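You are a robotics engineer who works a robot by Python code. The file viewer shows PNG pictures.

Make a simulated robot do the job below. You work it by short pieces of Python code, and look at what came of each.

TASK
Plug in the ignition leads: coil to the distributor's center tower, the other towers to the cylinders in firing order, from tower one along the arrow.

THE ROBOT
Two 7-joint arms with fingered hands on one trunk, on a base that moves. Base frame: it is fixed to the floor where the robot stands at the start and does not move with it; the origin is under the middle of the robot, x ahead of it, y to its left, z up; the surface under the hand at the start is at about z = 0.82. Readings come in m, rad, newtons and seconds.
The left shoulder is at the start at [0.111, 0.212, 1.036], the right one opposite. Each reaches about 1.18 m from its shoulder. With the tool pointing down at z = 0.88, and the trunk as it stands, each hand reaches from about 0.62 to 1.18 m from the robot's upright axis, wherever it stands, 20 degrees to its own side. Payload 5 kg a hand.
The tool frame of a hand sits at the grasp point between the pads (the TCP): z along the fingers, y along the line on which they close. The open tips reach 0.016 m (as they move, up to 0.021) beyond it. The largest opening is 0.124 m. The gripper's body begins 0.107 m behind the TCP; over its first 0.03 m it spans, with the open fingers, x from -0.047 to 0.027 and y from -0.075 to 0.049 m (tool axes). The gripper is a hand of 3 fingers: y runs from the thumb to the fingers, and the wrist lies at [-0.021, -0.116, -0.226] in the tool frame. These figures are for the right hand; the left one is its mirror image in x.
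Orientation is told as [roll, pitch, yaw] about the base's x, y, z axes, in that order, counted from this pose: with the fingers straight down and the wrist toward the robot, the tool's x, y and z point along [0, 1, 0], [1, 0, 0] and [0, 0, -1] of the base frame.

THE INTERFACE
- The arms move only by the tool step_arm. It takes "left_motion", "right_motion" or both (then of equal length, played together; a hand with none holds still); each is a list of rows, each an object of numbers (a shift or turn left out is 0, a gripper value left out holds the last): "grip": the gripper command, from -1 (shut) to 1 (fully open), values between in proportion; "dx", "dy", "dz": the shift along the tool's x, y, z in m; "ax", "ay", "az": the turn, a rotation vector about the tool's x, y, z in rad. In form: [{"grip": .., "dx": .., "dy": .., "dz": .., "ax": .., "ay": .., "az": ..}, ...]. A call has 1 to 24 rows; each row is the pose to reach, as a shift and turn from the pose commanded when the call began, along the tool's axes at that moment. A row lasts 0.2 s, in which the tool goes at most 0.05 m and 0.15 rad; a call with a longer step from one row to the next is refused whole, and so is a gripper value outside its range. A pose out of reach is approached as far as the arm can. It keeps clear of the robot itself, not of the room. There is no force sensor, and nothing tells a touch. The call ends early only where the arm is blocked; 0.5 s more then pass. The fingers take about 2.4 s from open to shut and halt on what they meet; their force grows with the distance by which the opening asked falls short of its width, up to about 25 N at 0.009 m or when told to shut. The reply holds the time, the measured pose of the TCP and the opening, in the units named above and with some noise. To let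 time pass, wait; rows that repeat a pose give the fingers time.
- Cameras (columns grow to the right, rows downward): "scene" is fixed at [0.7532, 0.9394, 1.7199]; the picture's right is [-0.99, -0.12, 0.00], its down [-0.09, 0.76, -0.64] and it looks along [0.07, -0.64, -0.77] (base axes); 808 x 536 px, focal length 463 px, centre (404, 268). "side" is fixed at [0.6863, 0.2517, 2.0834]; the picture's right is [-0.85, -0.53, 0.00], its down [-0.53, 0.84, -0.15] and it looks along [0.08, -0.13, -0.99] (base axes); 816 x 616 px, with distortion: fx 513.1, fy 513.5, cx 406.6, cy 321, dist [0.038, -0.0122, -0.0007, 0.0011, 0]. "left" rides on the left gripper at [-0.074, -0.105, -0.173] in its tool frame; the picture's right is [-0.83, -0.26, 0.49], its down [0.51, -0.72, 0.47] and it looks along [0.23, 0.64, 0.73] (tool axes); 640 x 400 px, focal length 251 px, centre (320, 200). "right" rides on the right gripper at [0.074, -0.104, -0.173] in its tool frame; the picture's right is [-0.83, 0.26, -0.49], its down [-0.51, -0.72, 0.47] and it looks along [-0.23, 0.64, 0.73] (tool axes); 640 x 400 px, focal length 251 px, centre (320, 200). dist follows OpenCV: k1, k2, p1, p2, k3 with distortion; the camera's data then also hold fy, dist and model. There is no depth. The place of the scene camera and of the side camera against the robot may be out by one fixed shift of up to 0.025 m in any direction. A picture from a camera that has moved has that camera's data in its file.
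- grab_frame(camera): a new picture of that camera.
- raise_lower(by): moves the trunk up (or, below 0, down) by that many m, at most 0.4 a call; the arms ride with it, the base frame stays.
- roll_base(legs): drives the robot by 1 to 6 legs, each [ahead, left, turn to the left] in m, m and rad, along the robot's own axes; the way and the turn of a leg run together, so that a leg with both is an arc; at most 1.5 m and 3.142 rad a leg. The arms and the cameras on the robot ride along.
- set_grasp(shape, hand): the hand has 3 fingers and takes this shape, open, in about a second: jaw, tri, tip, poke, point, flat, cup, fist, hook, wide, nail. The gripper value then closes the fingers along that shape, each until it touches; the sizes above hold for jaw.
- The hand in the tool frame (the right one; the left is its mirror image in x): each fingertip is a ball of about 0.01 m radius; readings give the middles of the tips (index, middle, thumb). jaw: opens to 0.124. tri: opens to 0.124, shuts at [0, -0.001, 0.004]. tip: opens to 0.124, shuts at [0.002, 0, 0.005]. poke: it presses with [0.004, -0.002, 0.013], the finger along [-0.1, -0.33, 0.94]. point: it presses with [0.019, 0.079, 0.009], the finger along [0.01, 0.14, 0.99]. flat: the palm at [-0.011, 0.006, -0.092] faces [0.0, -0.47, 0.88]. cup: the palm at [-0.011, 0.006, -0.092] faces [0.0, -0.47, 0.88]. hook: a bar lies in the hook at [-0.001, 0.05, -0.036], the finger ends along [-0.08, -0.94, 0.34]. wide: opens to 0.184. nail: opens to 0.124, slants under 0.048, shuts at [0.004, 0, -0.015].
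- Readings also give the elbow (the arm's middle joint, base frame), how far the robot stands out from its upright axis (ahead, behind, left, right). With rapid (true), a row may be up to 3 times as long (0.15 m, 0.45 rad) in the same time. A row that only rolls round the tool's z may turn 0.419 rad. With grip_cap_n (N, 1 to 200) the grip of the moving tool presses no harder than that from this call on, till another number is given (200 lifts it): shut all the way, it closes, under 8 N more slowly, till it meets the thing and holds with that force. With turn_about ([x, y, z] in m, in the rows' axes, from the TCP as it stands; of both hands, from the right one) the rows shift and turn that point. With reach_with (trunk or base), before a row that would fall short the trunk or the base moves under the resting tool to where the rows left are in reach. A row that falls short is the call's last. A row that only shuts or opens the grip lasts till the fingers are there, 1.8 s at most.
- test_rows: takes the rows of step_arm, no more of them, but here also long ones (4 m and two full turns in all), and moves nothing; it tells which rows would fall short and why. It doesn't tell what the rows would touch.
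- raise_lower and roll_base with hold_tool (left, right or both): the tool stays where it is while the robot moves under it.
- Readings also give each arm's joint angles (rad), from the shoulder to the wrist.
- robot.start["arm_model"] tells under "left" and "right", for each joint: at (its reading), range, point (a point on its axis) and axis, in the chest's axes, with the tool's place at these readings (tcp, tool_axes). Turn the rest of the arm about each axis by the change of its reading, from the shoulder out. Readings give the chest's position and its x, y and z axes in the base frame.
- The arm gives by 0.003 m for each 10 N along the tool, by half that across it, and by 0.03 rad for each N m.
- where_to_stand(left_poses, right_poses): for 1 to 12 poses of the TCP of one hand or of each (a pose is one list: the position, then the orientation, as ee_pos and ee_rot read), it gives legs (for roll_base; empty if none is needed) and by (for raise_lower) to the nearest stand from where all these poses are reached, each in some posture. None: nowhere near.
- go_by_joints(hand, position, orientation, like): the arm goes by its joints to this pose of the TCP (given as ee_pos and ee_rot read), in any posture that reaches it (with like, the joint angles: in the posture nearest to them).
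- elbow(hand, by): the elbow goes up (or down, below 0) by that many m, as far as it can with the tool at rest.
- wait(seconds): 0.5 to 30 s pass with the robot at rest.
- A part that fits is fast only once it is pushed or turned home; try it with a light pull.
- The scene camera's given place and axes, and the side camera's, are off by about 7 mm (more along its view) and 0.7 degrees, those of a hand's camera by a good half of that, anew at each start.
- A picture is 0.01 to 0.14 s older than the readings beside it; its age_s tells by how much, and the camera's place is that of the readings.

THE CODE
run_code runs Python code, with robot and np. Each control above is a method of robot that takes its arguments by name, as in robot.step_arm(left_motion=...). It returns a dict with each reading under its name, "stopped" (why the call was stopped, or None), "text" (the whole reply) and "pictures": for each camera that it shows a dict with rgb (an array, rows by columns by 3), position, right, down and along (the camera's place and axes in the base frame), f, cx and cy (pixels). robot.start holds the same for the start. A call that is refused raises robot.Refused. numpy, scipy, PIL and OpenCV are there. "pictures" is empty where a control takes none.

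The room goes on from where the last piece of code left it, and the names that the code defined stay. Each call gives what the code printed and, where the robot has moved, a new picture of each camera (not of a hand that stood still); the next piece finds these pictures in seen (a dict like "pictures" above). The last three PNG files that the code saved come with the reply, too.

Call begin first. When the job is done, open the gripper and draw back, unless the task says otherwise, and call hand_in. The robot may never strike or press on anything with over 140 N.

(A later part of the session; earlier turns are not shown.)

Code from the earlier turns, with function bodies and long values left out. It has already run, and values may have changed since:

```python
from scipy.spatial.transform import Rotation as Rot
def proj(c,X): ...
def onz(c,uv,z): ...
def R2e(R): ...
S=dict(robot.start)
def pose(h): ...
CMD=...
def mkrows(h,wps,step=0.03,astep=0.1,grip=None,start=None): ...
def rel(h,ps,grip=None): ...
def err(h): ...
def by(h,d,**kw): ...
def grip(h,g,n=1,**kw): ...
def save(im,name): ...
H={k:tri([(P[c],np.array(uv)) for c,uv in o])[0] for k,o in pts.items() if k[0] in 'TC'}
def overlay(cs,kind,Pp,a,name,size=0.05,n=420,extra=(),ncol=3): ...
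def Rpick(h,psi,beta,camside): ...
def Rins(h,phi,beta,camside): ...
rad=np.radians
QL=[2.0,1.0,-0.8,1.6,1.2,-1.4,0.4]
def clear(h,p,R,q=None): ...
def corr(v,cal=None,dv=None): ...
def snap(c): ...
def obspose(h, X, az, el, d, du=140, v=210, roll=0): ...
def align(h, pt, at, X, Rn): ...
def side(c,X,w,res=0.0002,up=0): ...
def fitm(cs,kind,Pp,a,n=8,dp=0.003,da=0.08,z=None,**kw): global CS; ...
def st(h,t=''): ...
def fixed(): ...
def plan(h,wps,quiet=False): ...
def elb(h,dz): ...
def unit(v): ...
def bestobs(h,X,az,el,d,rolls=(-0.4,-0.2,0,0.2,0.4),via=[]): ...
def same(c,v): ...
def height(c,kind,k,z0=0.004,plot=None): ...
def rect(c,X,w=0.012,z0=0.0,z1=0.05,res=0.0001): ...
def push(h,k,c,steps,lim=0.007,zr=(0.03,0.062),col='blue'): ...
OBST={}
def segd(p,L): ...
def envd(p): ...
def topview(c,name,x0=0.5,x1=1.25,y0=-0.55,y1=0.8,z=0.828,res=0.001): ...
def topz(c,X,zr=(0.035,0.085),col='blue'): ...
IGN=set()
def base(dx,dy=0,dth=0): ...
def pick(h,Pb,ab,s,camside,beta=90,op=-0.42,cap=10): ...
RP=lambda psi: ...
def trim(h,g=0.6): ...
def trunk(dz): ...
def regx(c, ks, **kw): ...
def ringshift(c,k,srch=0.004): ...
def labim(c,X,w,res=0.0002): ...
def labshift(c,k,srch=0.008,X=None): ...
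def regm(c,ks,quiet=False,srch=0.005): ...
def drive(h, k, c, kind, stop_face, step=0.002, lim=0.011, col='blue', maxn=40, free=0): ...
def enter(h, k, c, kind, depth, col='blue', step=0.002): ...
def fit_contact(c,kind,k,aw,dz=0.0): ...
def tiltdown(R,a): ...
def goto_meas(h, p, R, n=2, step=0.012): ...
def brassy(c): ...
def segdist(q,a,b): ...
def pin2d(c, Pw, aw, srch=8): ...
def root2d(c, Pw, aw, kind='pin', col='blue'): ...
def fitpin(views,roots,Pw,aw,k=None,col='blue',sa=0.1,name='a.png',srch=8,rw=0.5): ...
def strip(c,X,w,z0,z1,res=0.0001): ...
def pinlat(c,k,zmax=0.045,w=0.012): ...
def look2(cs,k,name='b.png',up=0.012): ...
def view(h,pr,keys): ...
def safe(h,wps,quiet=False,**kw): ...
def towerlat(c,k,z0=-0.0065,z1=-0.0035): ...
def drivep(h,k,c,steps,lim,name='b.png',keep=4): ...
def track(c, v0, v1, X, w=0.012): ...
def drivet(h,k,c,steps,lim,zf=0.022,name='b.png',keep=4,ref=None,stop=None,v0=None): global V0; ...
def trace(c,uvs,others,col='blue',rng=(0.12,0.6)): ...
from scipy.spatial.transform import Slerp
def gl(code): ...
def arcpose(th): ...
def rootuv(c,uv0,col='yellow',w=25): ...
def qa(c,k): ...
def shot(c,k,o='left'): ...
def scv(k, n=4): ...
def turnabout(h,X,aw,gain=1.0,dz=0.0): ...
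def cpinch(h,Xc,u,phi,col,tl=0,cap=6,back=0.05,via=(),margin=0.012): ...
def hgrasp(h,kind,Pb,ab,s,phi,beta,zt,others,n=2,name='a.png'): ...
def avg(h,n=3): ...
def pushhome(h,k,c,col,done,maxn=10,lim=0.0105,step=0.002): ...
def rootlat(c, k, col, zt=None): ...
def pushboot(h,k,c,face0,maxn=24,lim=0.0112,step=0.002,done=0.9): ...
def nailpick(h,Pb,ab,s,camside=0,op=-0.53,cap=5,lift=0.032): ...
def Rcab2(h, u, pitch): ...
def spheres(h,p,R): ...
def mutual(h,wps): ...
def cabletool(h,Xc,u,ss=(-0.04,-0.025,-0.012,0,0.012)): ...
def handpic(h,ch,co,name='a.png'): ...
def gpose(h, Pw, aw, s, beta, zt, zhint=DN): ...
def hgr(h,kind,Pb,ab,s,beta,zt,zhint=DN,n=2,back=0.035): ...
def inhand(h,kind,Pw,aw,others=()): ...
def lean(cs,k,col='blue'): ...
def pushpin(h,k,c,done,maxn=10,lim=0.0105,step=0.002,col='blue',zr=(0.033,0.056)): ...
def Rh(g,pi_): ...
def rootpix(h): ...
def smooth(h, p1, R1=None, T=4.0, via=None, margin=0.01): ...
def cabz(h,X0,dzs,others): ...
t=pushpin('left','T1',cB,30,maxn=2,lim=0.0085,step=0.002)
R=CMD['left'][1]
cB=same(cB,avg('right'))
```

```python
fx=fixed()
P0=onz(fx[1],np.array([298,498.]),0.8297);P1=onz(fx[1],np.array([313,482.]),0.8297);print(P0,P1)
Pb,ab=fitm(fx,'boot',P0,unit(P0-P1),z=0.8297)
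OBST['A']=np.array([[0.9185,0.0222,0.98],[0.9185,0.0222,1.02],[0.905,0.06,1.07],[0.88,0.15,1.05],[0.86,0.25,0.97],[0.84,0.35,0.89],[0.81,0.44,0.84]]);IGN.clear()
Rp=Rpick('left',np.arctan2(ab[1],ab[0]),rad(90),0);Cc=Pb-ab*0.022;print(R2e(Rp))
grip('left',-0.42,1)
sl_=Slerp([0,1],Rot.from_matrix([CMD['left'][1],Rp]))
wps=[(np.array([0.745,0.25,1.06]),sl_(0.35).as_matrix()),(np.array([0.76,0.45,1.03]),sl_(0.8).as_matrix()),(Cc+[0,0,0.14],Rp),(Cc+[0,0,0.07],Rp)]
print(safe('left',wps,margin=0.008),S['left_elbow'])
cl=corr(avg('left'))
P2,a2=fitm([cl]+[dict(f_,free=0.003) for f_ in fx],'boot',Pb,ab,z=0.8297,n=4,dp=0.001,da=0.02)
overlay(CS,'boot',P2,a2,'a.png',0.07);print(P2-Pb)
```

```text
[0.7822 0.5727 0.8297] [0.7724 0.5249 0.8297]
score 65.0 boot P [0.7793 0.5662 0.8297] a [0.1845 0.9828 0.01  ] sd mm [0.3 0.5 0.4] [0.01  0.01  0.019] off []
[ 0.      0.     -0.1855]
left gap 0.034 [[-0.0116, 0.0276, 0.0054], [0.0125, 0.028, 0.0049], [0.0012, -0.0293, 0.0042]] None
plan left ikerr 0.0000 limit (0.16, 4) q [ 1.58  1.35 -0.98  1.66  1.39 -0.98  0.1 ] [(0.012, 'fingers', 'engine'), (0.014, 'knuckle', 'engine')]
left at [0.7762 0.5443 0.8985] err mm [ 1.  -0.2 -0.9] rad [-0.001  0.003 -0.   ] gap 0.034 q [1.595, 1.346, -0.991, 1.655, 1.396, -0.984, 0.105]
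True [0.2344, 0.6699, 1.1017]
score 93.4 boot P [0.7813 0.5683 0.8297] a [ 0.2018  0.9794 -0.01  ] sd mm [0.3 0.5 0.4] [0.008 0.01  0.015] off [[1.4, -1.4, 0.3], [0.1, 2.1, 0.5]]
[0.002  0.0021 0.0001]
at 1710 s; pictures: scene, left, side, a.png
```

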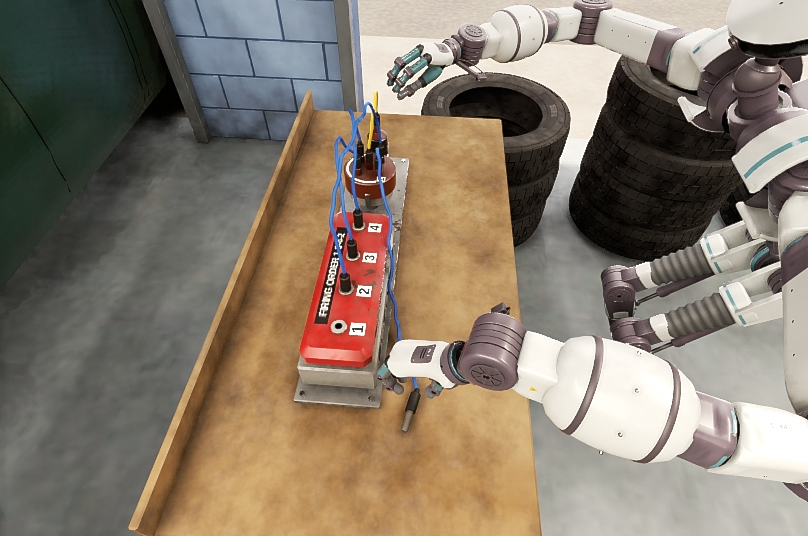

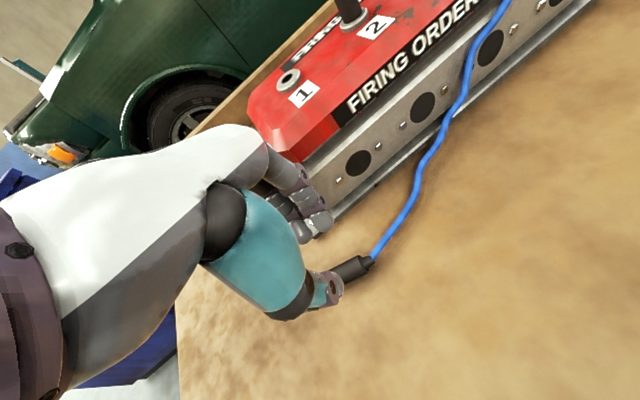

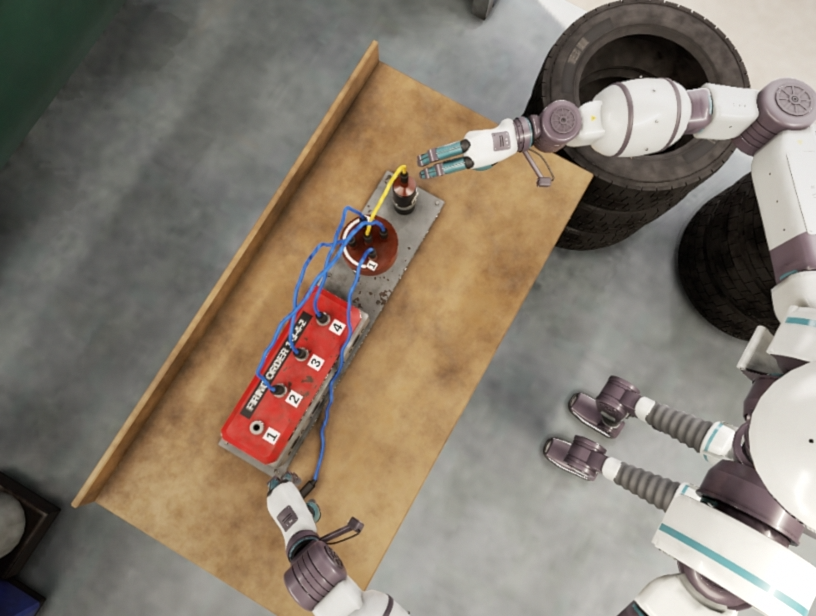

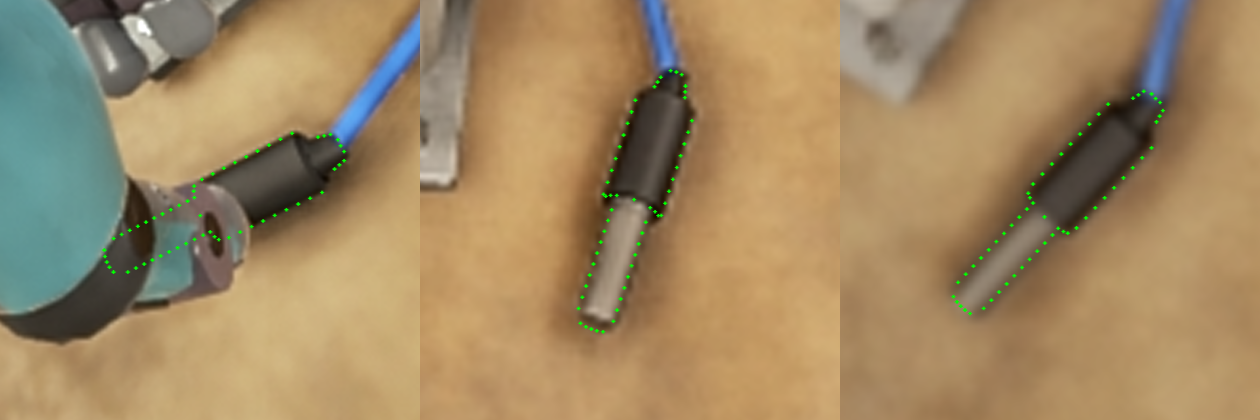

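```python
ok=pick('left',P2,a2,0.022,0,beta=90,op=-0.42,cap=10);print(ok,S['left_elbow'])
pp,RR=pose('left')
pt,at=inhand('left','boot',P2+[-0.003,0,0.018],a2,[dict(corr(avg('scene')),free=0.002)]);print(rootpix('left'))
```

```text
left gap 0.034 [[-0.0116, 0.0276, 0.0054], [0.0125, 0.028, 0.0049], [0.0003, -0.0297, 0.0035]] None
plan left ikerr 0.0000 limit (0.87, 4) q [ 1.55  1.34 -1.01  1.64  1.4  -0.92  0.07] [(0.004, 'knuckle', 'engine'), (0.011, 'fingers', 'engine')]
NOT MOVED every row is in reach
left fingertips at the last pose, as now bent (base frame): [[0.802, 0.53, 0.857], [0.807, 0.553, 0.857], [0.749, 0.553, 0.858]]
False [0.2344, 0.6699, 1.1017]
score 62.6 boot P [0.7767 0.5678 0.8394] a [0.1887 0.982  0.0108] sd mm [0.8 0.5 1.6] [0.01  0.01  0.025] off [[-1.8, -1.5, 0.9]]
in tool [ 0.0234 -0.0037  0.0593] [ 1.     0.004 -0.013] gap 0.034
[371.1 256.5]
at 1710 s; pictures: scene, side, a.png
```

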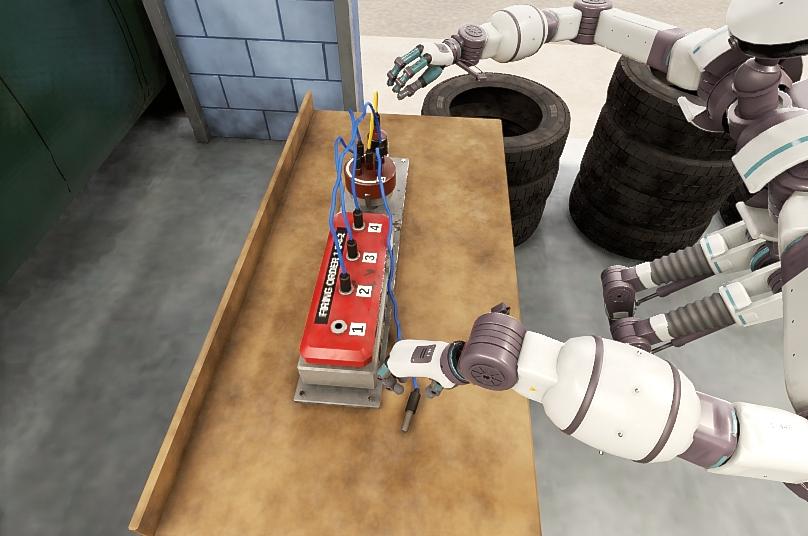

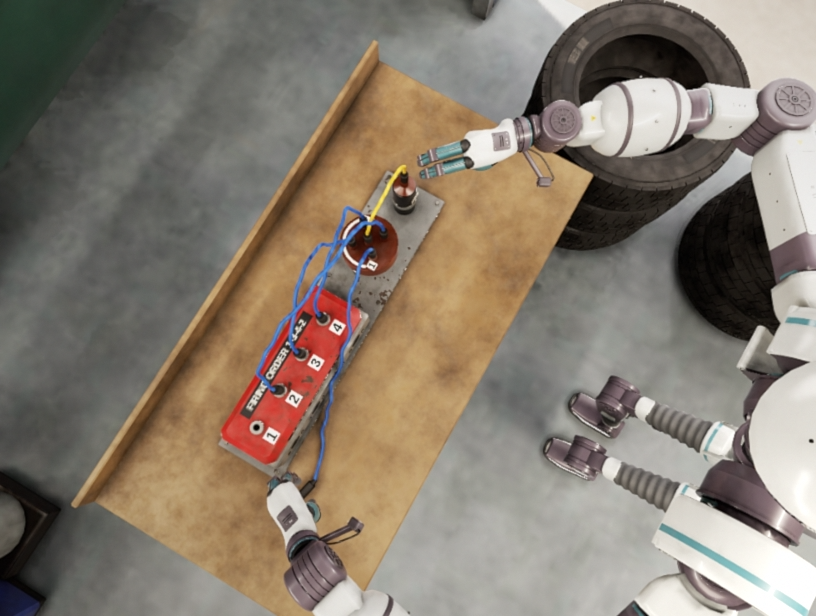

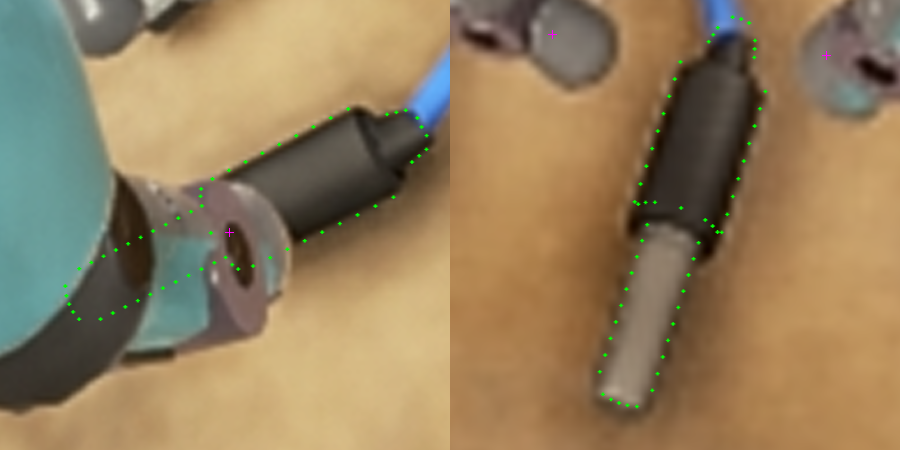

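```python
import inspect
v=snap('left');save(v['rgb'] if isinstance(v,dict) and 'rgb' in v else v,'l.png') if False else None
from PIL import Image
for k in ['scene','side','left']:
    Image.fromarray(robot.grab_frame(camera=k)['pictures'][k]['rgb']).save(k+'.png')
print(pose('left'),S['left_finger_gap'])
```

```text
(array([0.7762, 0.5442, 0.8987]), array([[ 0.1849,  0.9827, -0.0033],
       [ 0.9828, -0.1849, -0.0014],
       [-0.002 , -0.003 , -1.    ]])) 0.034
at 1710 s; pictures: scene.png, side.png, left.png
```

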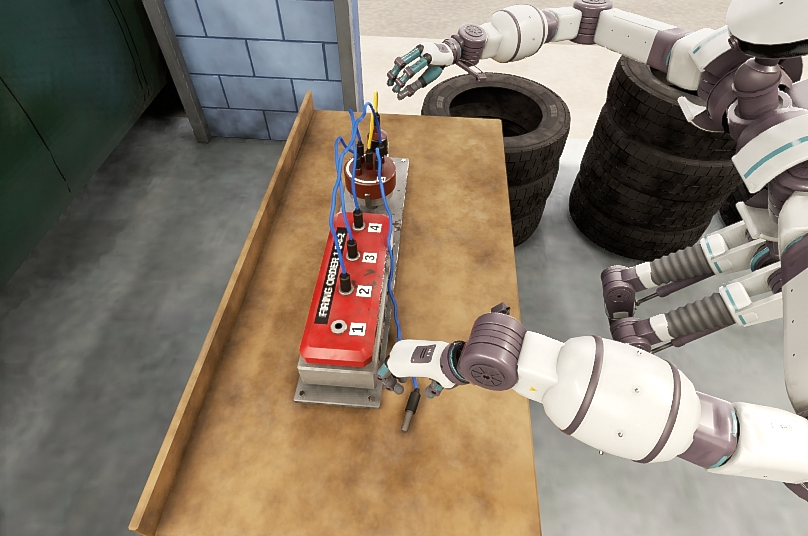

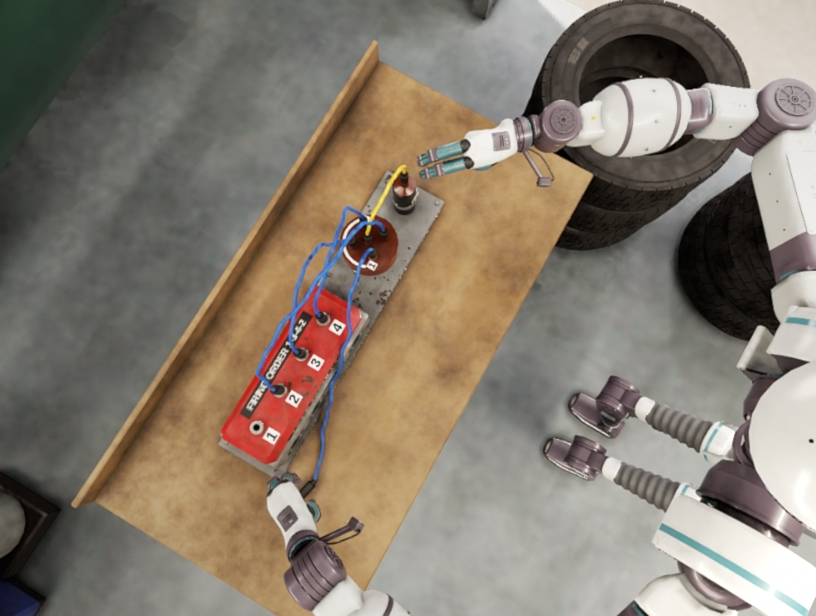

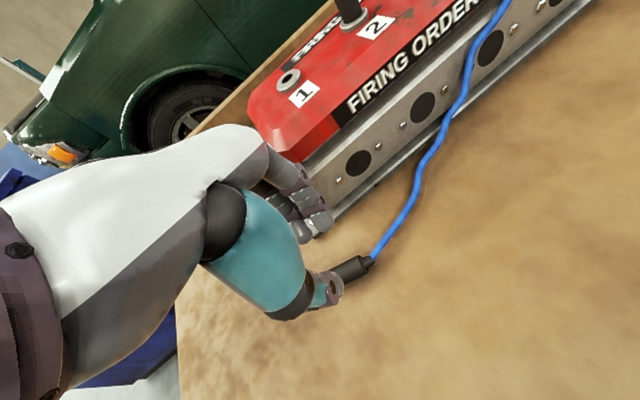

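```python
src=inspect.getsource(pick).replace("cap=10):","cap=10,margin=0.005):").replace("margin=0.005,step","margin=margin,step").replace("def pick(","def pick2(")
exec(src)
ok=pick2('left',P2,a2,0.022,0,beta=90,op=-0.42,cap=10,margin=0.002)
print(ok)
if ok:
    pt,at=inhand('left','boot',P2+np.array([-0.003,0,0.018]),a2,[dict(corr(avg('scene')),free=0.002)])
```

```text
left gap 0.034 [[-0.0116, 0.0276, 0.0054], [0.0125, 0.028, 0.0049], [0.0003, -0.0297, 0.0035]] None
plan left ikerr 0.0000 limit (0.87, 4) q [ 1.55  1.34 -1.01  1.64  1.4  -0.92  0.07] [(0.004, 'knuckle', 'engine'), (0.011, 'fingers', 'engine')]
left at [0.7767 0.5464 0.8609] err mm [-0.1 -0.3 -1.1] rad [0.001 0.001 0.   ] gap 0.034 q [1.581, 1.344, -1.047, 1.635, 1.407, -0.913, 0.073]
  z [0.7761 0.5467 0.8382] [-0.8 -0.3 -0.8]
  z [0.7757 0.5476 0.8366] [-1.2  0.6  0.1]
  z [0.7759 0.547  0.8367] [-1.   0.   2.2]
  z [0.7767 0.5472 0.837 ] [-0.2  0.2  4.5]
  z [0.7773 0.5468 0.8363] [ 0.4 -0.2  5.3]
left gap 0.0241 [[-0.0115, 0.0208, 0.0041], [0.0139, 0.019, 0.0042], [-0.001, -0.0165, 0.0017]] None
lifted, gap 0.0213 [[-0.0126, 0.0206, 0.0037], [0.0136, 0.0183, 0.0045], [-0.0017, -0.0174, 0.0033]]
True
score 49.2 boot P [0.7777 0.5674 0.8481] a [ 0.1537  0.9871 -0.0438] sd mm [0.9 0.5 1.4] [0.012 0.01  0.032] off [[0.7, 0.7, -0.2]]
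in tool [ 0.0203 -0.0025  0.0043] [ 0.998 -0.048  0.043] gap 0.0213
at 1722 s; pictures: scene, left, side, a.png
```

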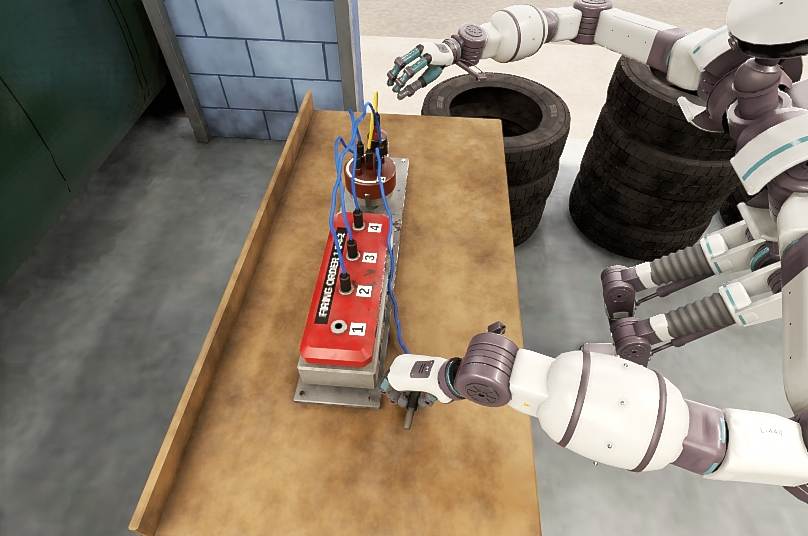

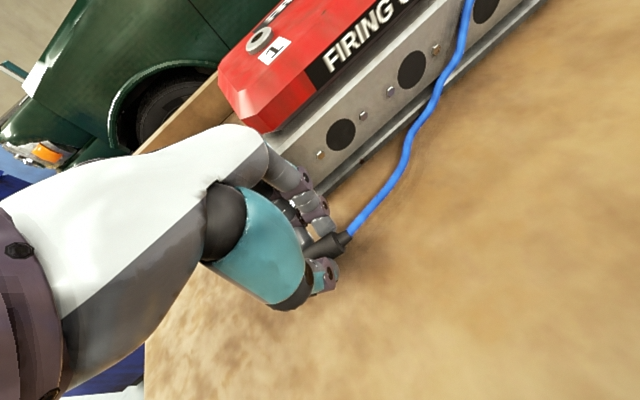

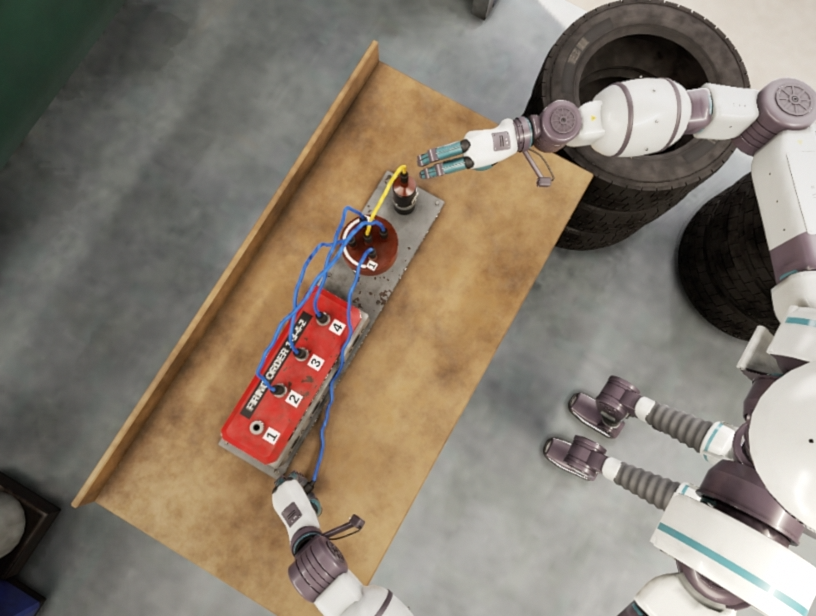

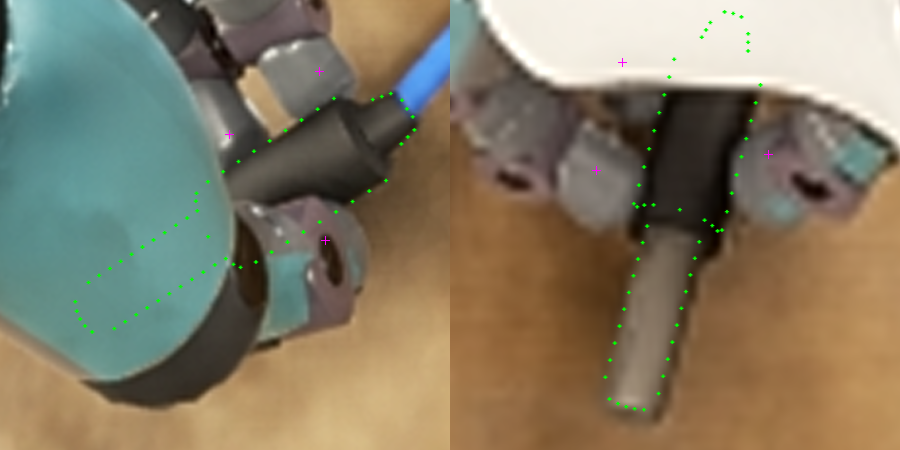

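```python
grip('left',-1,2,grip_cap_n=16)
IGN.add('A')
p0,R00=CMD['left']
pT,RT=align('left',pt,at,H['C1']+[0,0,0.058],Rins('left',rad(-55),rad(85),0))
sl=Slerp([0,1],Rot.from_matrix([R00,RT]))
print('angle',np.degrees(Rot.from_matrix(RT@R00.T).magnitude()),pT)
wps=[(np.r_[p0[0]-0.003,p0[1]-0.004,0.885],R00),(np.array([0.775,0.53,0.93]),sl(0.1).as_matrix()),(np.array([0.785,0.50,1.0]),sl(0.45).as_matrix()),(np.array([0.81,0.48,1.05]),sl(0.85).as_matrix()),(np.array([0.86,0.47,1.06]),RT)]
print(plan('left',wps))
for p,R in wps:
    root=p+R@(pt-at*0.05);print(np.round(root,3),np.linalg.norm(root-(H['T1']+[0,0,0.04])))
print(plan('left',wps+[(pT+[0,0,0.01],RT),(pT-[0,0,0.045],RT)]))
```

```text
left gap 0.0205 [[-0.0123, 0.0187, 0.0033], [0.0116, 0.0181, 0.0036], [-0.0013, -0.0165, 0.0011]] None
angle 95.95947426649214 [0.9285 0.4715 1.0322]
plan left ikerr 0.0000 limit (0.0, 5) q [ 1.08  1.32 -0.56  1.7   2.86 -0.05 -0.01] [(0.005, 'knuckle', 'engine'), (0.012, 'fingers', 'engine')]
(0.005, np.float64(1.2216861810934807e-05), 0.0)
[0.768 0.514 0.883] 0.5322241208380838
[0.771 0.501 0.932] 0.5084017916102797
[0.785 0.475 1.017] 0.472329052814136
[0.812 0.47  1.078] 0.46370832020770697
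[0.861 0.466 1.089] 0.4532682146289465
plan left ikerr 0.0000 limit (0.0, 5) q [ 1.19  1.11 -0.64  1.46  2.79 -0.15 -0.08] [(0.005, 'knuckle', 'engine'), (0.011, 'palm', 'engine')]
(0.005, np.float64(1.2216861810934807e-05), 0.0)
at 1723 s; pictures: scene, side
```

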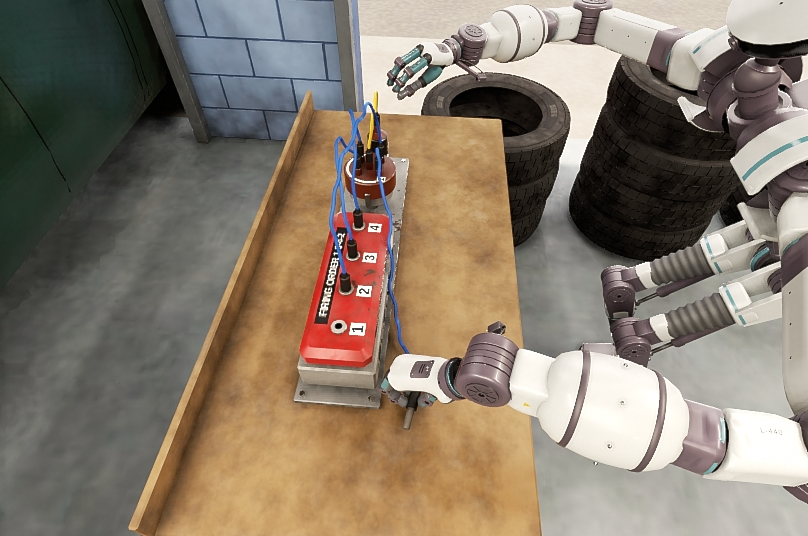

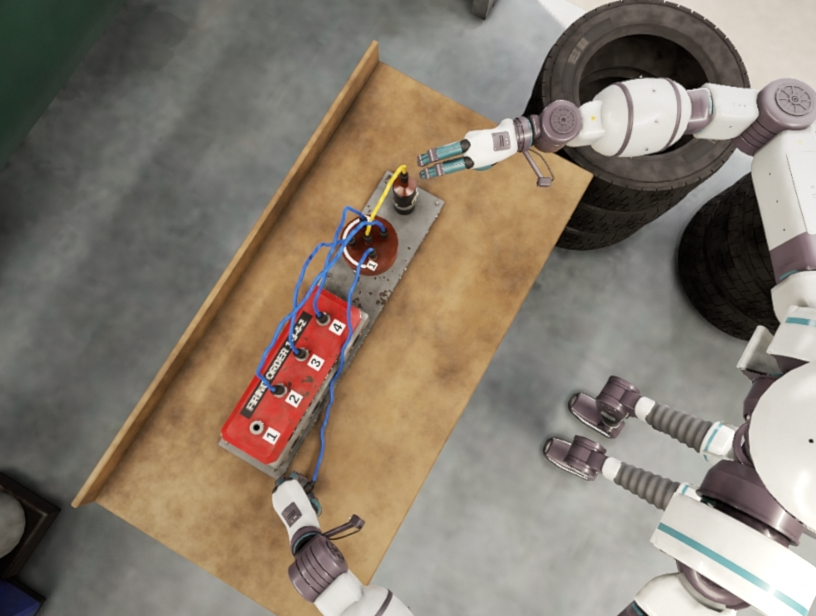

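```python
print(safe('left',wps[:3],margin=0.003,step=0.012,astep=0.06))
print(S['left_joint angles'],S['left_elbow'],S['left_finger_gap'])
print(plan('left',wps[3:]+[(pT+[0,0,0.01],RT),(pT-[0,0,0.045],RT)]))
print(robot.test_rows(left_motion=rel('left',mkrows('left',wps[3:]+[(pT+[0,0,0.01],RT),(pT-[0,0,0.045],RT)],0.1,0.3)))['text'][:300])
print(QL)
```

```text
plan left ikerr 0.0000 limit (0.83, 4) q [ 1.52  1.48 -0.94  1.68  1.95 -0.61  0.29] [(0.005, 'knuckle', 'engine'), (0.012, 'fingers', 'engine')]
left at [0.7838 0.5001 0.9978] err mm [-1.2  0.1 -2.2] rad [ 0.     0.003 -0.002] gap 0.0201 q [1.529, 1.477, -0.942, 1.688, 1.944, -0.611, 0.295]
True
[1.529, 1.477, -0.942, 1.688, 1.944, -0.611, 0.295] [0.1795, 0.6831, 1.1293] 0.0201
plan left ikerr 0.0000 limit (0.0, 5) q [ 1.2   1.12 -0.65  1.47  2.79 -0.14 -0.08] [(0.011, 'knuckle', 'engine'), (0.011, 'palm', 'engine')]
(0.011, np.float64(1.1812474271142282e-05), 0.0)
every row is in reach
left fingertips at the last pose, as now bent (base frame): [[0.946, 0.479, 1.0], [0.946, 0.479, 0.976], [0.916, 0.46, 0.987]]
[2.0, 1.0, -0.8, 1.6, 1.2, -1.4, 0.4]
at 1729 s; pictures: scene, left, side
```

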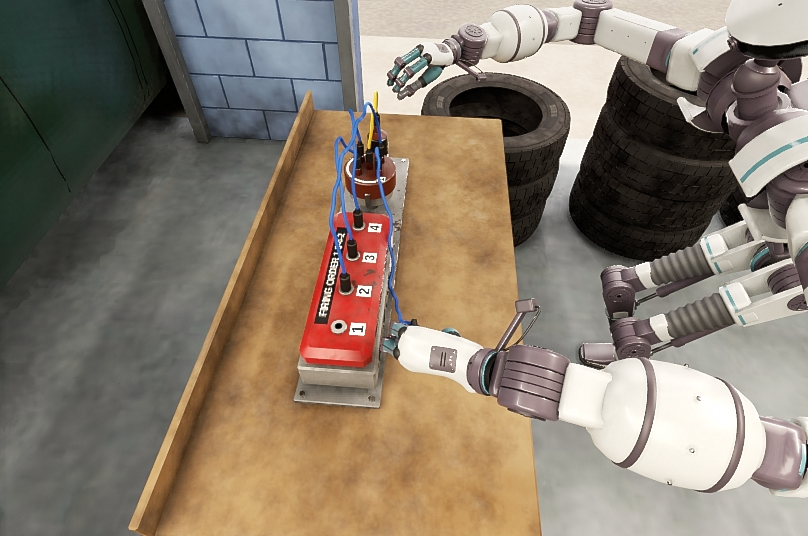

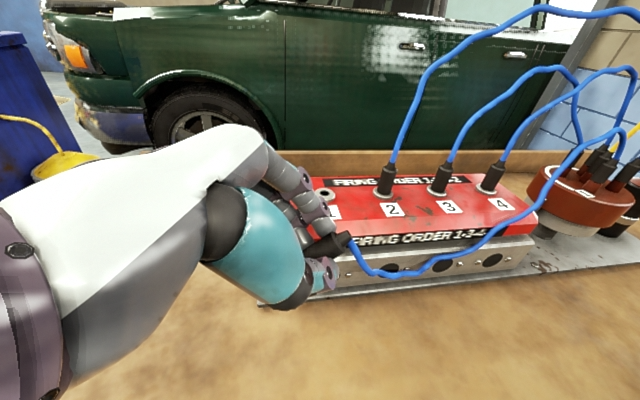

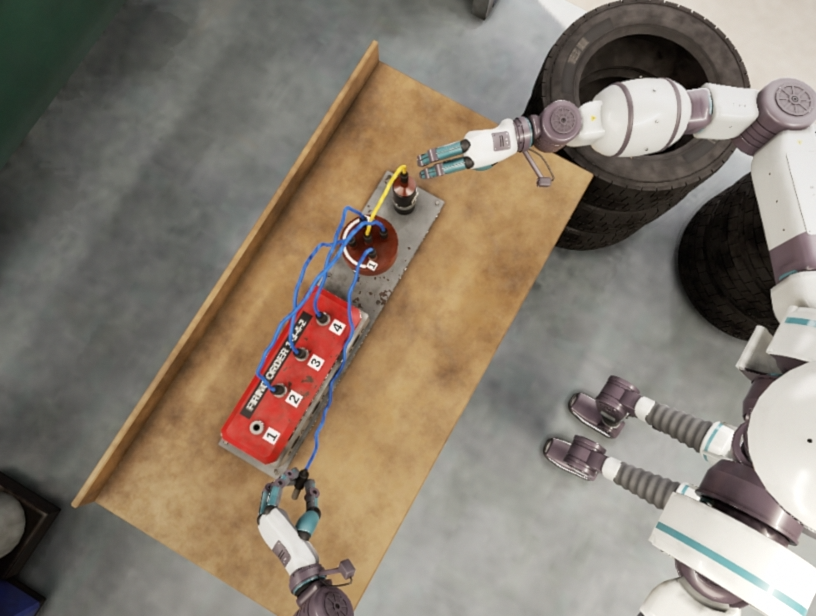

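```python
print(safe('left',wps[3:4],margin=0.008,step=0.012,astep=0.06))
print(S['left_joint angles'],S['left_elbow'],S['left_finger_gap'])
print([ (j['range']) for j in robot.start['arm_model']['left']['joints']] if 'joints' in robot.start['arm_model']['left'] else robot.start['arm_model']['left'])
```

```text
plan left ikerr 0.0000 limit (0.05, 5) q [ 1.19  1.49 -0.73  1.76  2.81 -0.16 -0.03] [(0.068, 'fingers', 'engine'), (0.069, 'tips', 'engine')]
left at [0.8087 0.479  1.0497] err mm [-1.3 -1.  -0.3] rad [ 0.003 -0.002 -0.001] gap 0.0183 q [1.199, 1.499, -0.75, 1.761, 2.875, -0.15, -0.094]
True
[1.199, 1.499, -0.75, 1.761, 2.875, -0.15, -0.094] [0.161, 0.6899, 1.1241] 0.0183
{'at': [2.20173, 1.20777, -0.51592, 1.84865, 1.44496, -2.0101, 0.48887], 'range': [[-1.15192, 2.96706], [-0.40143, 2.56563], [-2.56563, 2.56563], [0.03491, 2.51327], [-2.86234, 2.86234], [-2.00713, 2.00713], [-3.00197, 3.00197]], 'point': [[0.02, 0.1279, 0.0], [0.02, 0.2117, 0.0], [0.0611, 0.3459, 0.0301], [0.1521, 0.6527, 0.1352], [0.1304, 0.6232, 0.2763], [0.0661, 0.4956, 0.5405], [0.1194, 0.4956, 0.5268]], 'axis': [[0.0, -1.0, 0.0], [-0.59, 0.0, 0.8074], [-0.2867, -0.9348, -0.2095], [0.9476, -0.3089, 0.0814], [0.214, 0.4249, -0.8796], [-0.1162, -0.883, -0.4548], [-0.9688, 0.0, 0.2477]], 'slides': [False, False, False, False, False, False, False], 'tcp': [0.2974, 0.4743, 0.4367], 'tool_axes': [[-0.0001, 1.0, -0.0003], [0.7809, 0.0003, 0.6247], [0.6247, -0.0001, -0.7809]]}
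at 1733 s; pictures: scene, left, side
```

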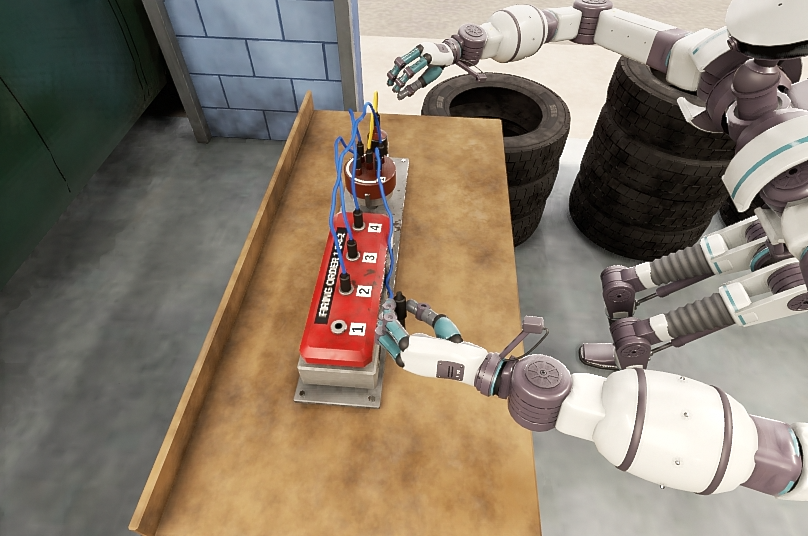

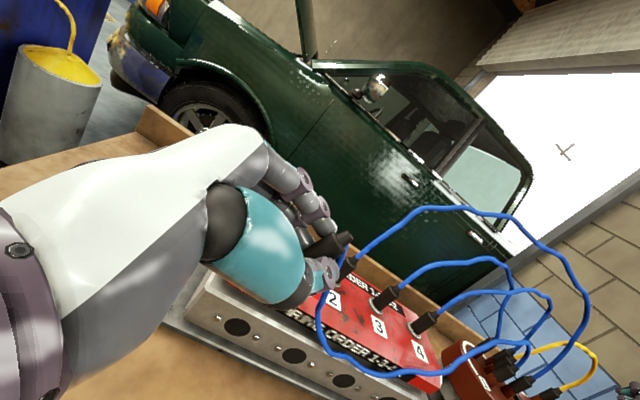

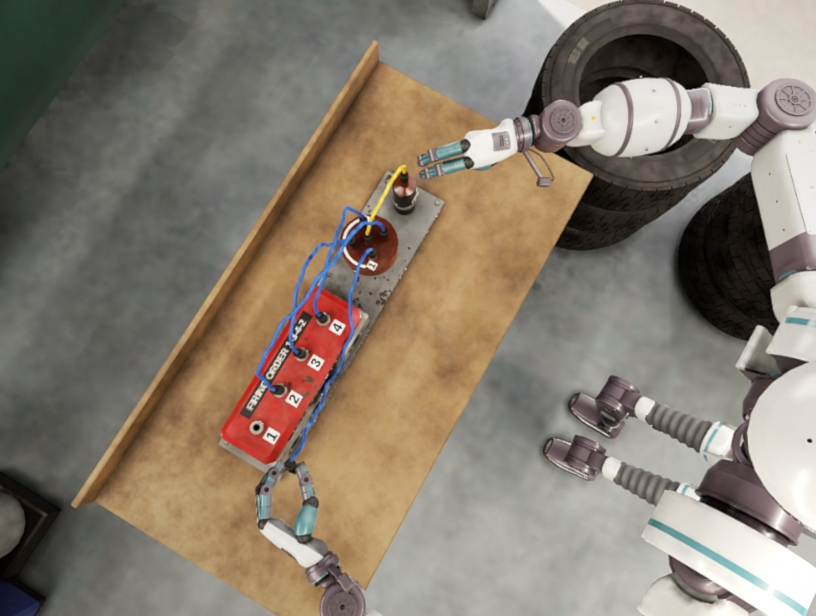

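```python
pp,RR=pose('left')
pt2,at2=inhand('left','boot',pp+RR@pt,RR@at,[dict(corr(avg('scene')),free=0.002)])
for phi in (-25,-40,-55,-70,-85):
    pT,RT=align('left',pt2,at2,H['C1']+[0,0,0.058],Rins('left',rad(phi),rad(85),0))
    print(phi,end=' ');plan('left',[(pT+[-0.04,0,0.02],RT),(pT,RT),(pT-[0,0,0.045],RT)])
```

```text
score 40.7 boot P [0.8079 0.4792 1.0287] a [-0.0836  0.2617 -0.9615] sd mm [1.4 0.7 1. ] [0.013 0.017 0.011] off [[-0.2, -0.6, 0.4]]
in tool [ 0.0202 -0.0033  0.0049] [ 0.998 -0.07  -0.007] gap 0.0183
-25 plan left ikerr 0.0000 limit (0.01, 5) q [ 1.12  1.07 -0.64  1.73  2.68  0.65 -0.04] [(0.0, 'knuckle', 'engine'), (0.004, 'palm', 'engine')]
-40 plan left ikerr 0.0000 limit (0.03, 5) q [ 1.05  1.07 -0.5   1.62  2.71  0.23 -0.07] [(-0.003, 'palm', 'engine'), (0.006, 'knuckle', 'engine')]
-55 plan left ikerr 0.0000 limit (0.0, 5) q [ 1.12  1.06 -0.53  1.45  2.81 -0.17 -0.15] [(0.008, 'palm', 'engine'), (0.01, 'knuckle', 'engine')]
-70 plan left ikerr 0.0000 limit (0.0, 5) q [ 1.3   1.03 -0.67  1.21  2.83 -0.58 -0.15] [(0.006, 'thumbbase', 'engine'), (0.01, 'knuckle', 'engine')]
-85 plan left ikerr 0.0000 limit (0.03, 5) q [ 1.51  0.93 -0.8   0.89  2.8  -1.01 -0.14] [(0.005, 'knuckle', 'engine'), (0.011, 'fingers', 'engine')]
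at 1733 s; pictures: a.png
```

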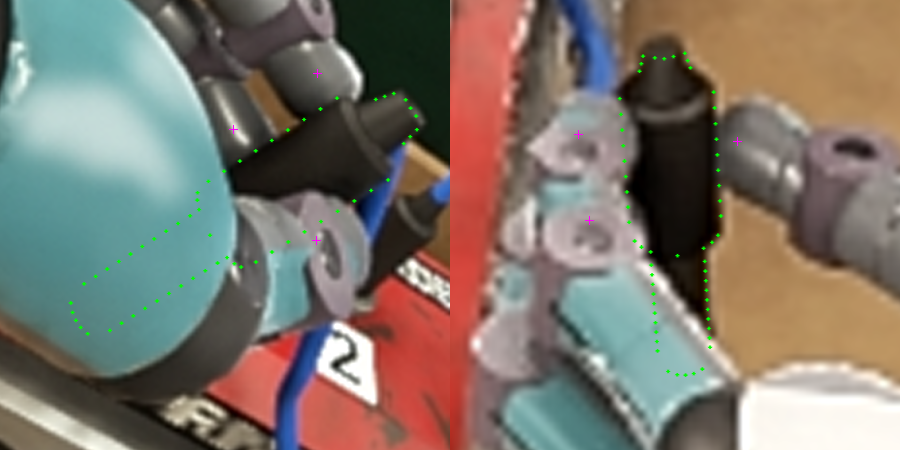

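```python
pt,at=(pt+pt2)/2,unit(at+2*at2)
pT,RT=align('left',pt,at,H['C1']+[0,0,0.058],Rins('left',rad(-58),rad(84),0))
w=[(np.array([0.84,0.485,1.09]),Slerp([0,1],Rot.from_matrix([CMD['left'][1],RT]))(0.5).as_matrix()),(np.array([0.90,0.48,1.09]),RT),(pT+[0,0,0.03],RT)]
print(safe('left',w,margin=0.008,jm=-1,step=0.012,astep=0.05))
print(S['left_joint angles'],S['left_elbow'],S['left_finger_gap'])
```

```text
plan left ikerr 0.0000 limit (0.0, 5) q [ 1.37  1.18 -0.77  1.47  2.83 -0.19 -0.02] [(0.075, 'heel', 'engine'), (0.075, 'palm', 'engine')]
left at [0.9275 0.4719 1.0605] err mm [-0.8 -0.5 -1.6] rad [0.002 0.001 0.002] gap 0.0195 q [1.237, 1.119, -0.565, 1.475, 2.41, -0.227, 0.323]
True
[1.237, 1.119, -0.565, 1.475, 2.41, -0.227, 0.323] [0.2717, 0.6319, 1.0002] 0.0195
at 1737 s; pictures: scene, left, side
```

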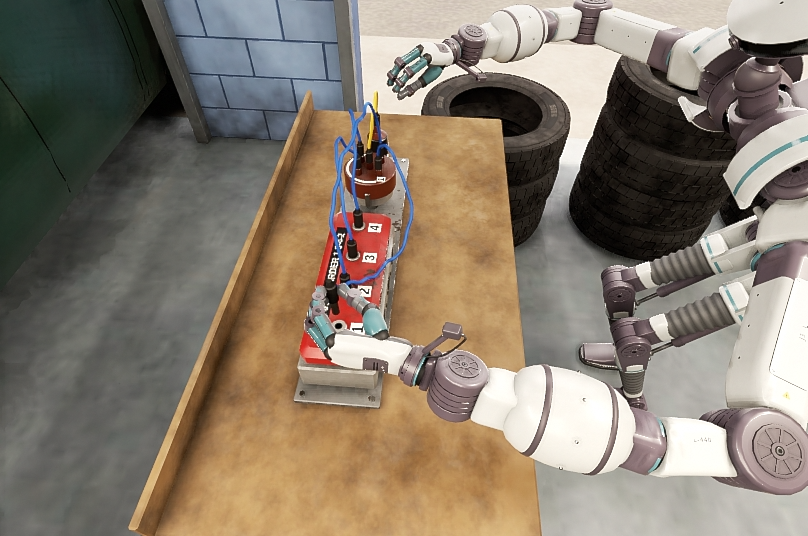

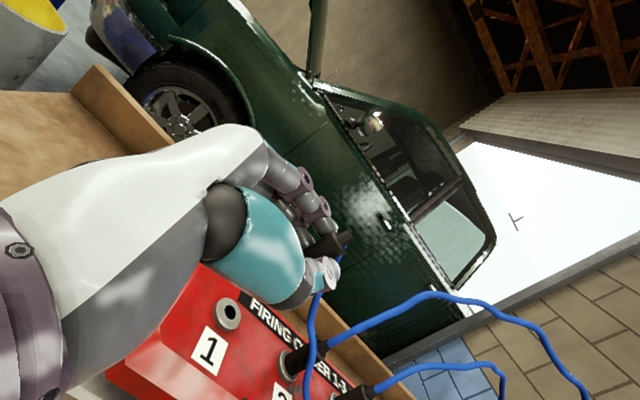

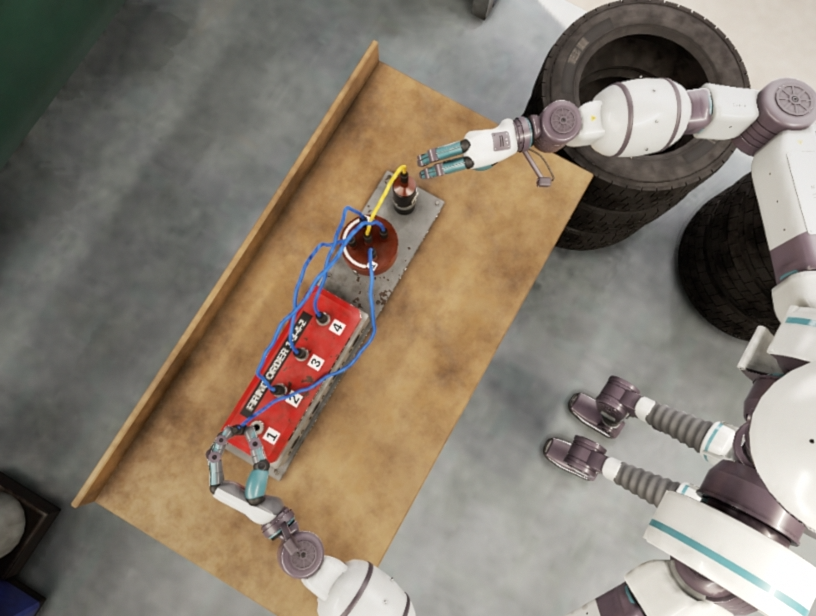

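```python
print(pose('right'),S['right_joint angles'])
print({k:(type(v),np.shape(v)) for k,v in OBST.items()})
```

```text
(array([ 0.8944, -0.1759,  1.0782]), array([[-0.6726,  0.2473,  0.6975],
       [ 0.6839,  0.5677,  0.4582],
       [-0.2827,  0.7852, -0.551 ]])) [1.881, 1.066, -1.318, 1.78, -0.326, 0.093, 1.499]
{'C': (<class 'numpy.ndarray'>, (12, 3)), 'D': (<class 'numpy.ndarray'>, (12, 3)), 'Y': (<class 'numpy.ndarray'>, (8, 3)), 'B': (<class 'numpy.ndarray'>, (11, 3)), 'A': (<class 'numpy.ndarray'>, (7, 3))}
at 1737 s; pictures: none, as the robot has not moved
```

```python
cS=corr(avg('scene'));cD=corr(avg('side'))
sc=np.array([(380,146),(392,165),(405,185),(412,205),(410,230),(400,250),(385,268),(370,280),(350,284)],float)
sd=np.array([(370,250),(371,290),(374,320),(372,340),(355,360),(335,374),(310,388),(285,398),(250,420)],float)
sdd=np.vstack([np.linspace(sd[i],sd[i+1],20) for i in range(len(sd)-1)])
pts=[]
for uv in sc:
    best=None
    for z in np.arange(0.85,1.15,0.003):
        X=onz(cS,uv,z);d=np.linalg.norm(sdd-proj(cD,X),axis=1).min()
        if best is None or d<best[0]:best=(d,X)
    pts.append(best[1]);print(np.round(best[1],3),round(best[0],1))
```

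```text
[0.909 0.038 1.057] 0.8
[0.874 0.089 1.045] 0.5
[0.839 0.137 1.03 ] 0.6
[0.813 0.239 1.066] 0.2
[0.821 0.183 0.937] 0.4
[0.836 0.255 0.946] 0.2
[0.862 0.308 0.943] 0.5
[0.887 0.351 0.952] 0.4
[0.913 0.406 1.006] 0.3
at 1737 s; pictures: none, as the robot has not moved
```

```python
OBST['A']=np.array([[0.9185,0.022,1.03],[0.909,0.038,1.057],[0.874,0.089,1.045],[0.84,0.125,1.01],[0.82,0.15,0.97],[0.821,0.183,0.94],[0.836,0.255,0.946],[0.862,0.308,0.95],[0.887,0.351,0.96],[0.913,0.406,1.006]])
IGN.discard('A')
pr,Rr0=CMD['right']
X=H['C1']+[0,0,0.015]
for az,d in((-178,0.34),(-165,0.34),(-143,0.34),(-135,0.36)):
  for ro in (-0.6,-0.3,0.0):
    p,R=obspose('right',X,rad(az),rad(14),d,roll=ro)
    sl=Slerp([0,1],Rot.from_matrix([Rr0,R]))
    via=[(np.array([0.78,-0.15,1.12]),Rr0),(np.array([0.66,0.05,1.14]),sl(0.6).as_matrix()),(p+[-0.02,-0.04,0.04],R),(p,R)]
    print(az,ro,np.round(p,3),mutual('right',via),end=' ');plan('right',via)
```

```text
-178 -0.6 [0.8   0.385 1.085] (0.073, 'knuckle', 'cam') plan right ikerr 0.0000 limit (0.03, 4) q [ 2.28 -0.29 -1.78  1.4   0.16 -1.66  1.17] [(0.057, 'tips', 'cableY'), (0.061, 'fingers', 'cableY')]
-178 -0.3 [0.794 0.365 1.059] (0.095, 'camera', 'wrist') plan right ikerr 0.0000 limit (0.03, 4) q [ 2.18 -0.25 -1.72  1.45  0.07 -1.77  1.39] [(0.057, 'tips', 'cableY'), (0.061, 'fingers', 'cableY')]
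-178 0.0 [0.787 0.353 1.029] (0.095, 'camera', 'wrist') plan right ikerr 0.0000 limit (0.03, 4) q [ 2.06 -0.23 -1.67  1.47 -0.02 -1.85  1.62] [(0.057, 'tips', 'cableY'), (0.061, 'fingers', 'cableY')]
-165 -0.6 [0.821 0.358 1.085] (0.093, 'fingers', 'thumb') plan right ikerr 0.0000 limit (0.02, 4) q [ 2.28 -0.11 -1.78  1.57  0.07 -1.43  1.18] [(0.057, 'tips', 'cableY'), (0.061, 'fingers', 'cableY')]
-165 -0.3 [0.821 0.337 1.059] (0.111, 'fingers', 'thumb') plan right ikerr 0.0000 limit (0.02, 4) q [ 2.18 -0.07 -1.73  1.61  0.01 -1.52  1.4 ] [(0.057, 'tips', 'cableY'), (0.061, 'fingers', 'cableY')]
-165 0.0 [0.816 0.324 1.029] (0.129, 'fingers', 'thumb') plan right ikerr 0.0000 limit (0.02, 4) q [ 2.08 -0.04 -1.68  1.63 -0.04 -1.59  1.63] [(0.057, 'tips', 'cableY'), (0.061, 'fingers', 'cableY')]
-143 -0.6 [0.87  0.326 1.085] (0.113, 'fingers', 'thumb') plan right ikerr 0.0000 limit (0.05, 4) q [ 2.25  0.13 -1.77  1.63 -0.11 -0.88  1.23] [(0.057, 'tips', 'cableY'), (0.061, 'fingers', 'cableY')]
-143 -0.3 [0.877 0.306 1.059] (0.129, 'fingers', 'tips') plan right ikerr 0.0000 limit (0.05, 4) q [ 2.16  0.17 -1.72  1.64 -0.11 -0.94  1.43] [(0.048, 'tips', 'cableC'), (0.061, 'fingers', 'cableY')]
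-143 0.0 [0.878 0.292 1.029] (0.144, 'fingers', 'tips') plan right ikerr 0.0000 limit (0.04, 4) q [ 2.08  0.19 -1.67  1.65 -0.1  -1.    1.64] [(0.036, 'tips', 'cableC'), (0.044, 'fingers', 'cableC')]
-135 -0.6 [0.877 0.305 1.09 ] (0.136, 'fingers', 'thumb') plan right ikerr 0.0000 limit (0.07, 4) q [ 2.23  0.23 -1.74  1.64 -0.19 -0.67  1.26] [(0.057, 'tips', 'cableY'), (0.061, 'fingers', 'cableY')]
-135 -0.3 [0.887 0.286 1.064] (0.147, 'fingers', 'tips') plan right ikerr 0.0000 limit (0.07, 4) q [ 2.15  0.26 -1.69  1.64 -0.16 -0.72  1.44] [(0.036, 'tips', 'cableC'), (0.053, 'fingers', 'cableB')]
-135 0.0 [0.89  0.273 1.034] (0.161, 'fingers', 'tips') plan right ikerr 0.0000 limit (0.07, 4) q [ 2.08  0.28 -1.65  1.64 -0.13 -0.77  1.63] [(0.028, 'tips', 'cableC'), (0.031, 'fingers', 'cableC')]
at 1737 s; pictures: none, as the robot has not moved
```

```python
p,R=obspose('right',X,rad(-176),rad(14),0.34,roll=-0.3)
sl=Slerp([0,1],Rot.from_matrix([Rr0,R]))
via=[(np.array([0.80,-0.15,1.13]),Rr0),(np.array([0.76,0.05,1.16]),sl(0.45).as_matrix()),(np.array([0.76,0.24,1.13]),sl(0.85).as_matrix()),(p,R)]
print(mutual('right',via))
if safe('right',via,margin=0.02):
    IGN.add('A')
    safe('left',[(pT,RT)],margin=0.008,jm=-1,step=0.006)
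    c1=regm(corr(avg('right',3)),['C1','L1','L2'])
    pp,RR=pose('left')
    Pw,aw=fitm([c1],'boot',pp+RR@pt,RR@at,n=4,dp=0.001,da=0.02,sp=0.003,sa=0.04)
    overlay(CS,'boot',Pw,aw,'a.png',0.06,n=600)
    save(side(c1,H['C1'],0.05,res=0.00014,up=0.04),'b.png')
```

```text
(0.1, 'fingers', 'thumb')
plan right ikerr 0.0000 limit (0.17, 2) q [ 2.23 -0.23 -1.77  1.48  0.12 -1.73  1.45] [(0.057, 'tips', 'cableY'), (0.062, 'fingers', 'cableY')]
right at [0.7991 0.3611 1.0607] err mm [1.6 1.  1.4] rad [0.001 0.003 0.003] gap 0.0372 q [2.056, -0.211, -1.611, 1.477, -0.089, -1.726, 1.267]
plan left ikerr 0.0000 limit (0.44, 5) q [ 1.16  1.07 -0.49  1.45  2.42 -0.26  0.25] [(0.047, 'palm', 'engine'), (0.05, 'knuckle', 'engine')]
left at [0.928  0.4723 1.0319] err mm [-0.3 -0.1 -0.2] rad [0.002 0.001 0.005] gap 0.0202 q [1.161, 1.068, -0.487, 1.45, 2.41, -0.253, 0.26]
  weak L2 0.58
regm right [-0.5  0.  -0.6  0.   0.4 -0.3] res px [ 0.1 -0.1 -0.1  0.1]
score 24.8 boot P [0.9283 0.4678 1.0106] a [-0.0191  0.019  -0.9996] sd mm [2.5 0.3 0.5] [0.031 0.009 0.01 ] off []
at 1747 s; pictures: scene, right, left, side, a.png, b.png
```

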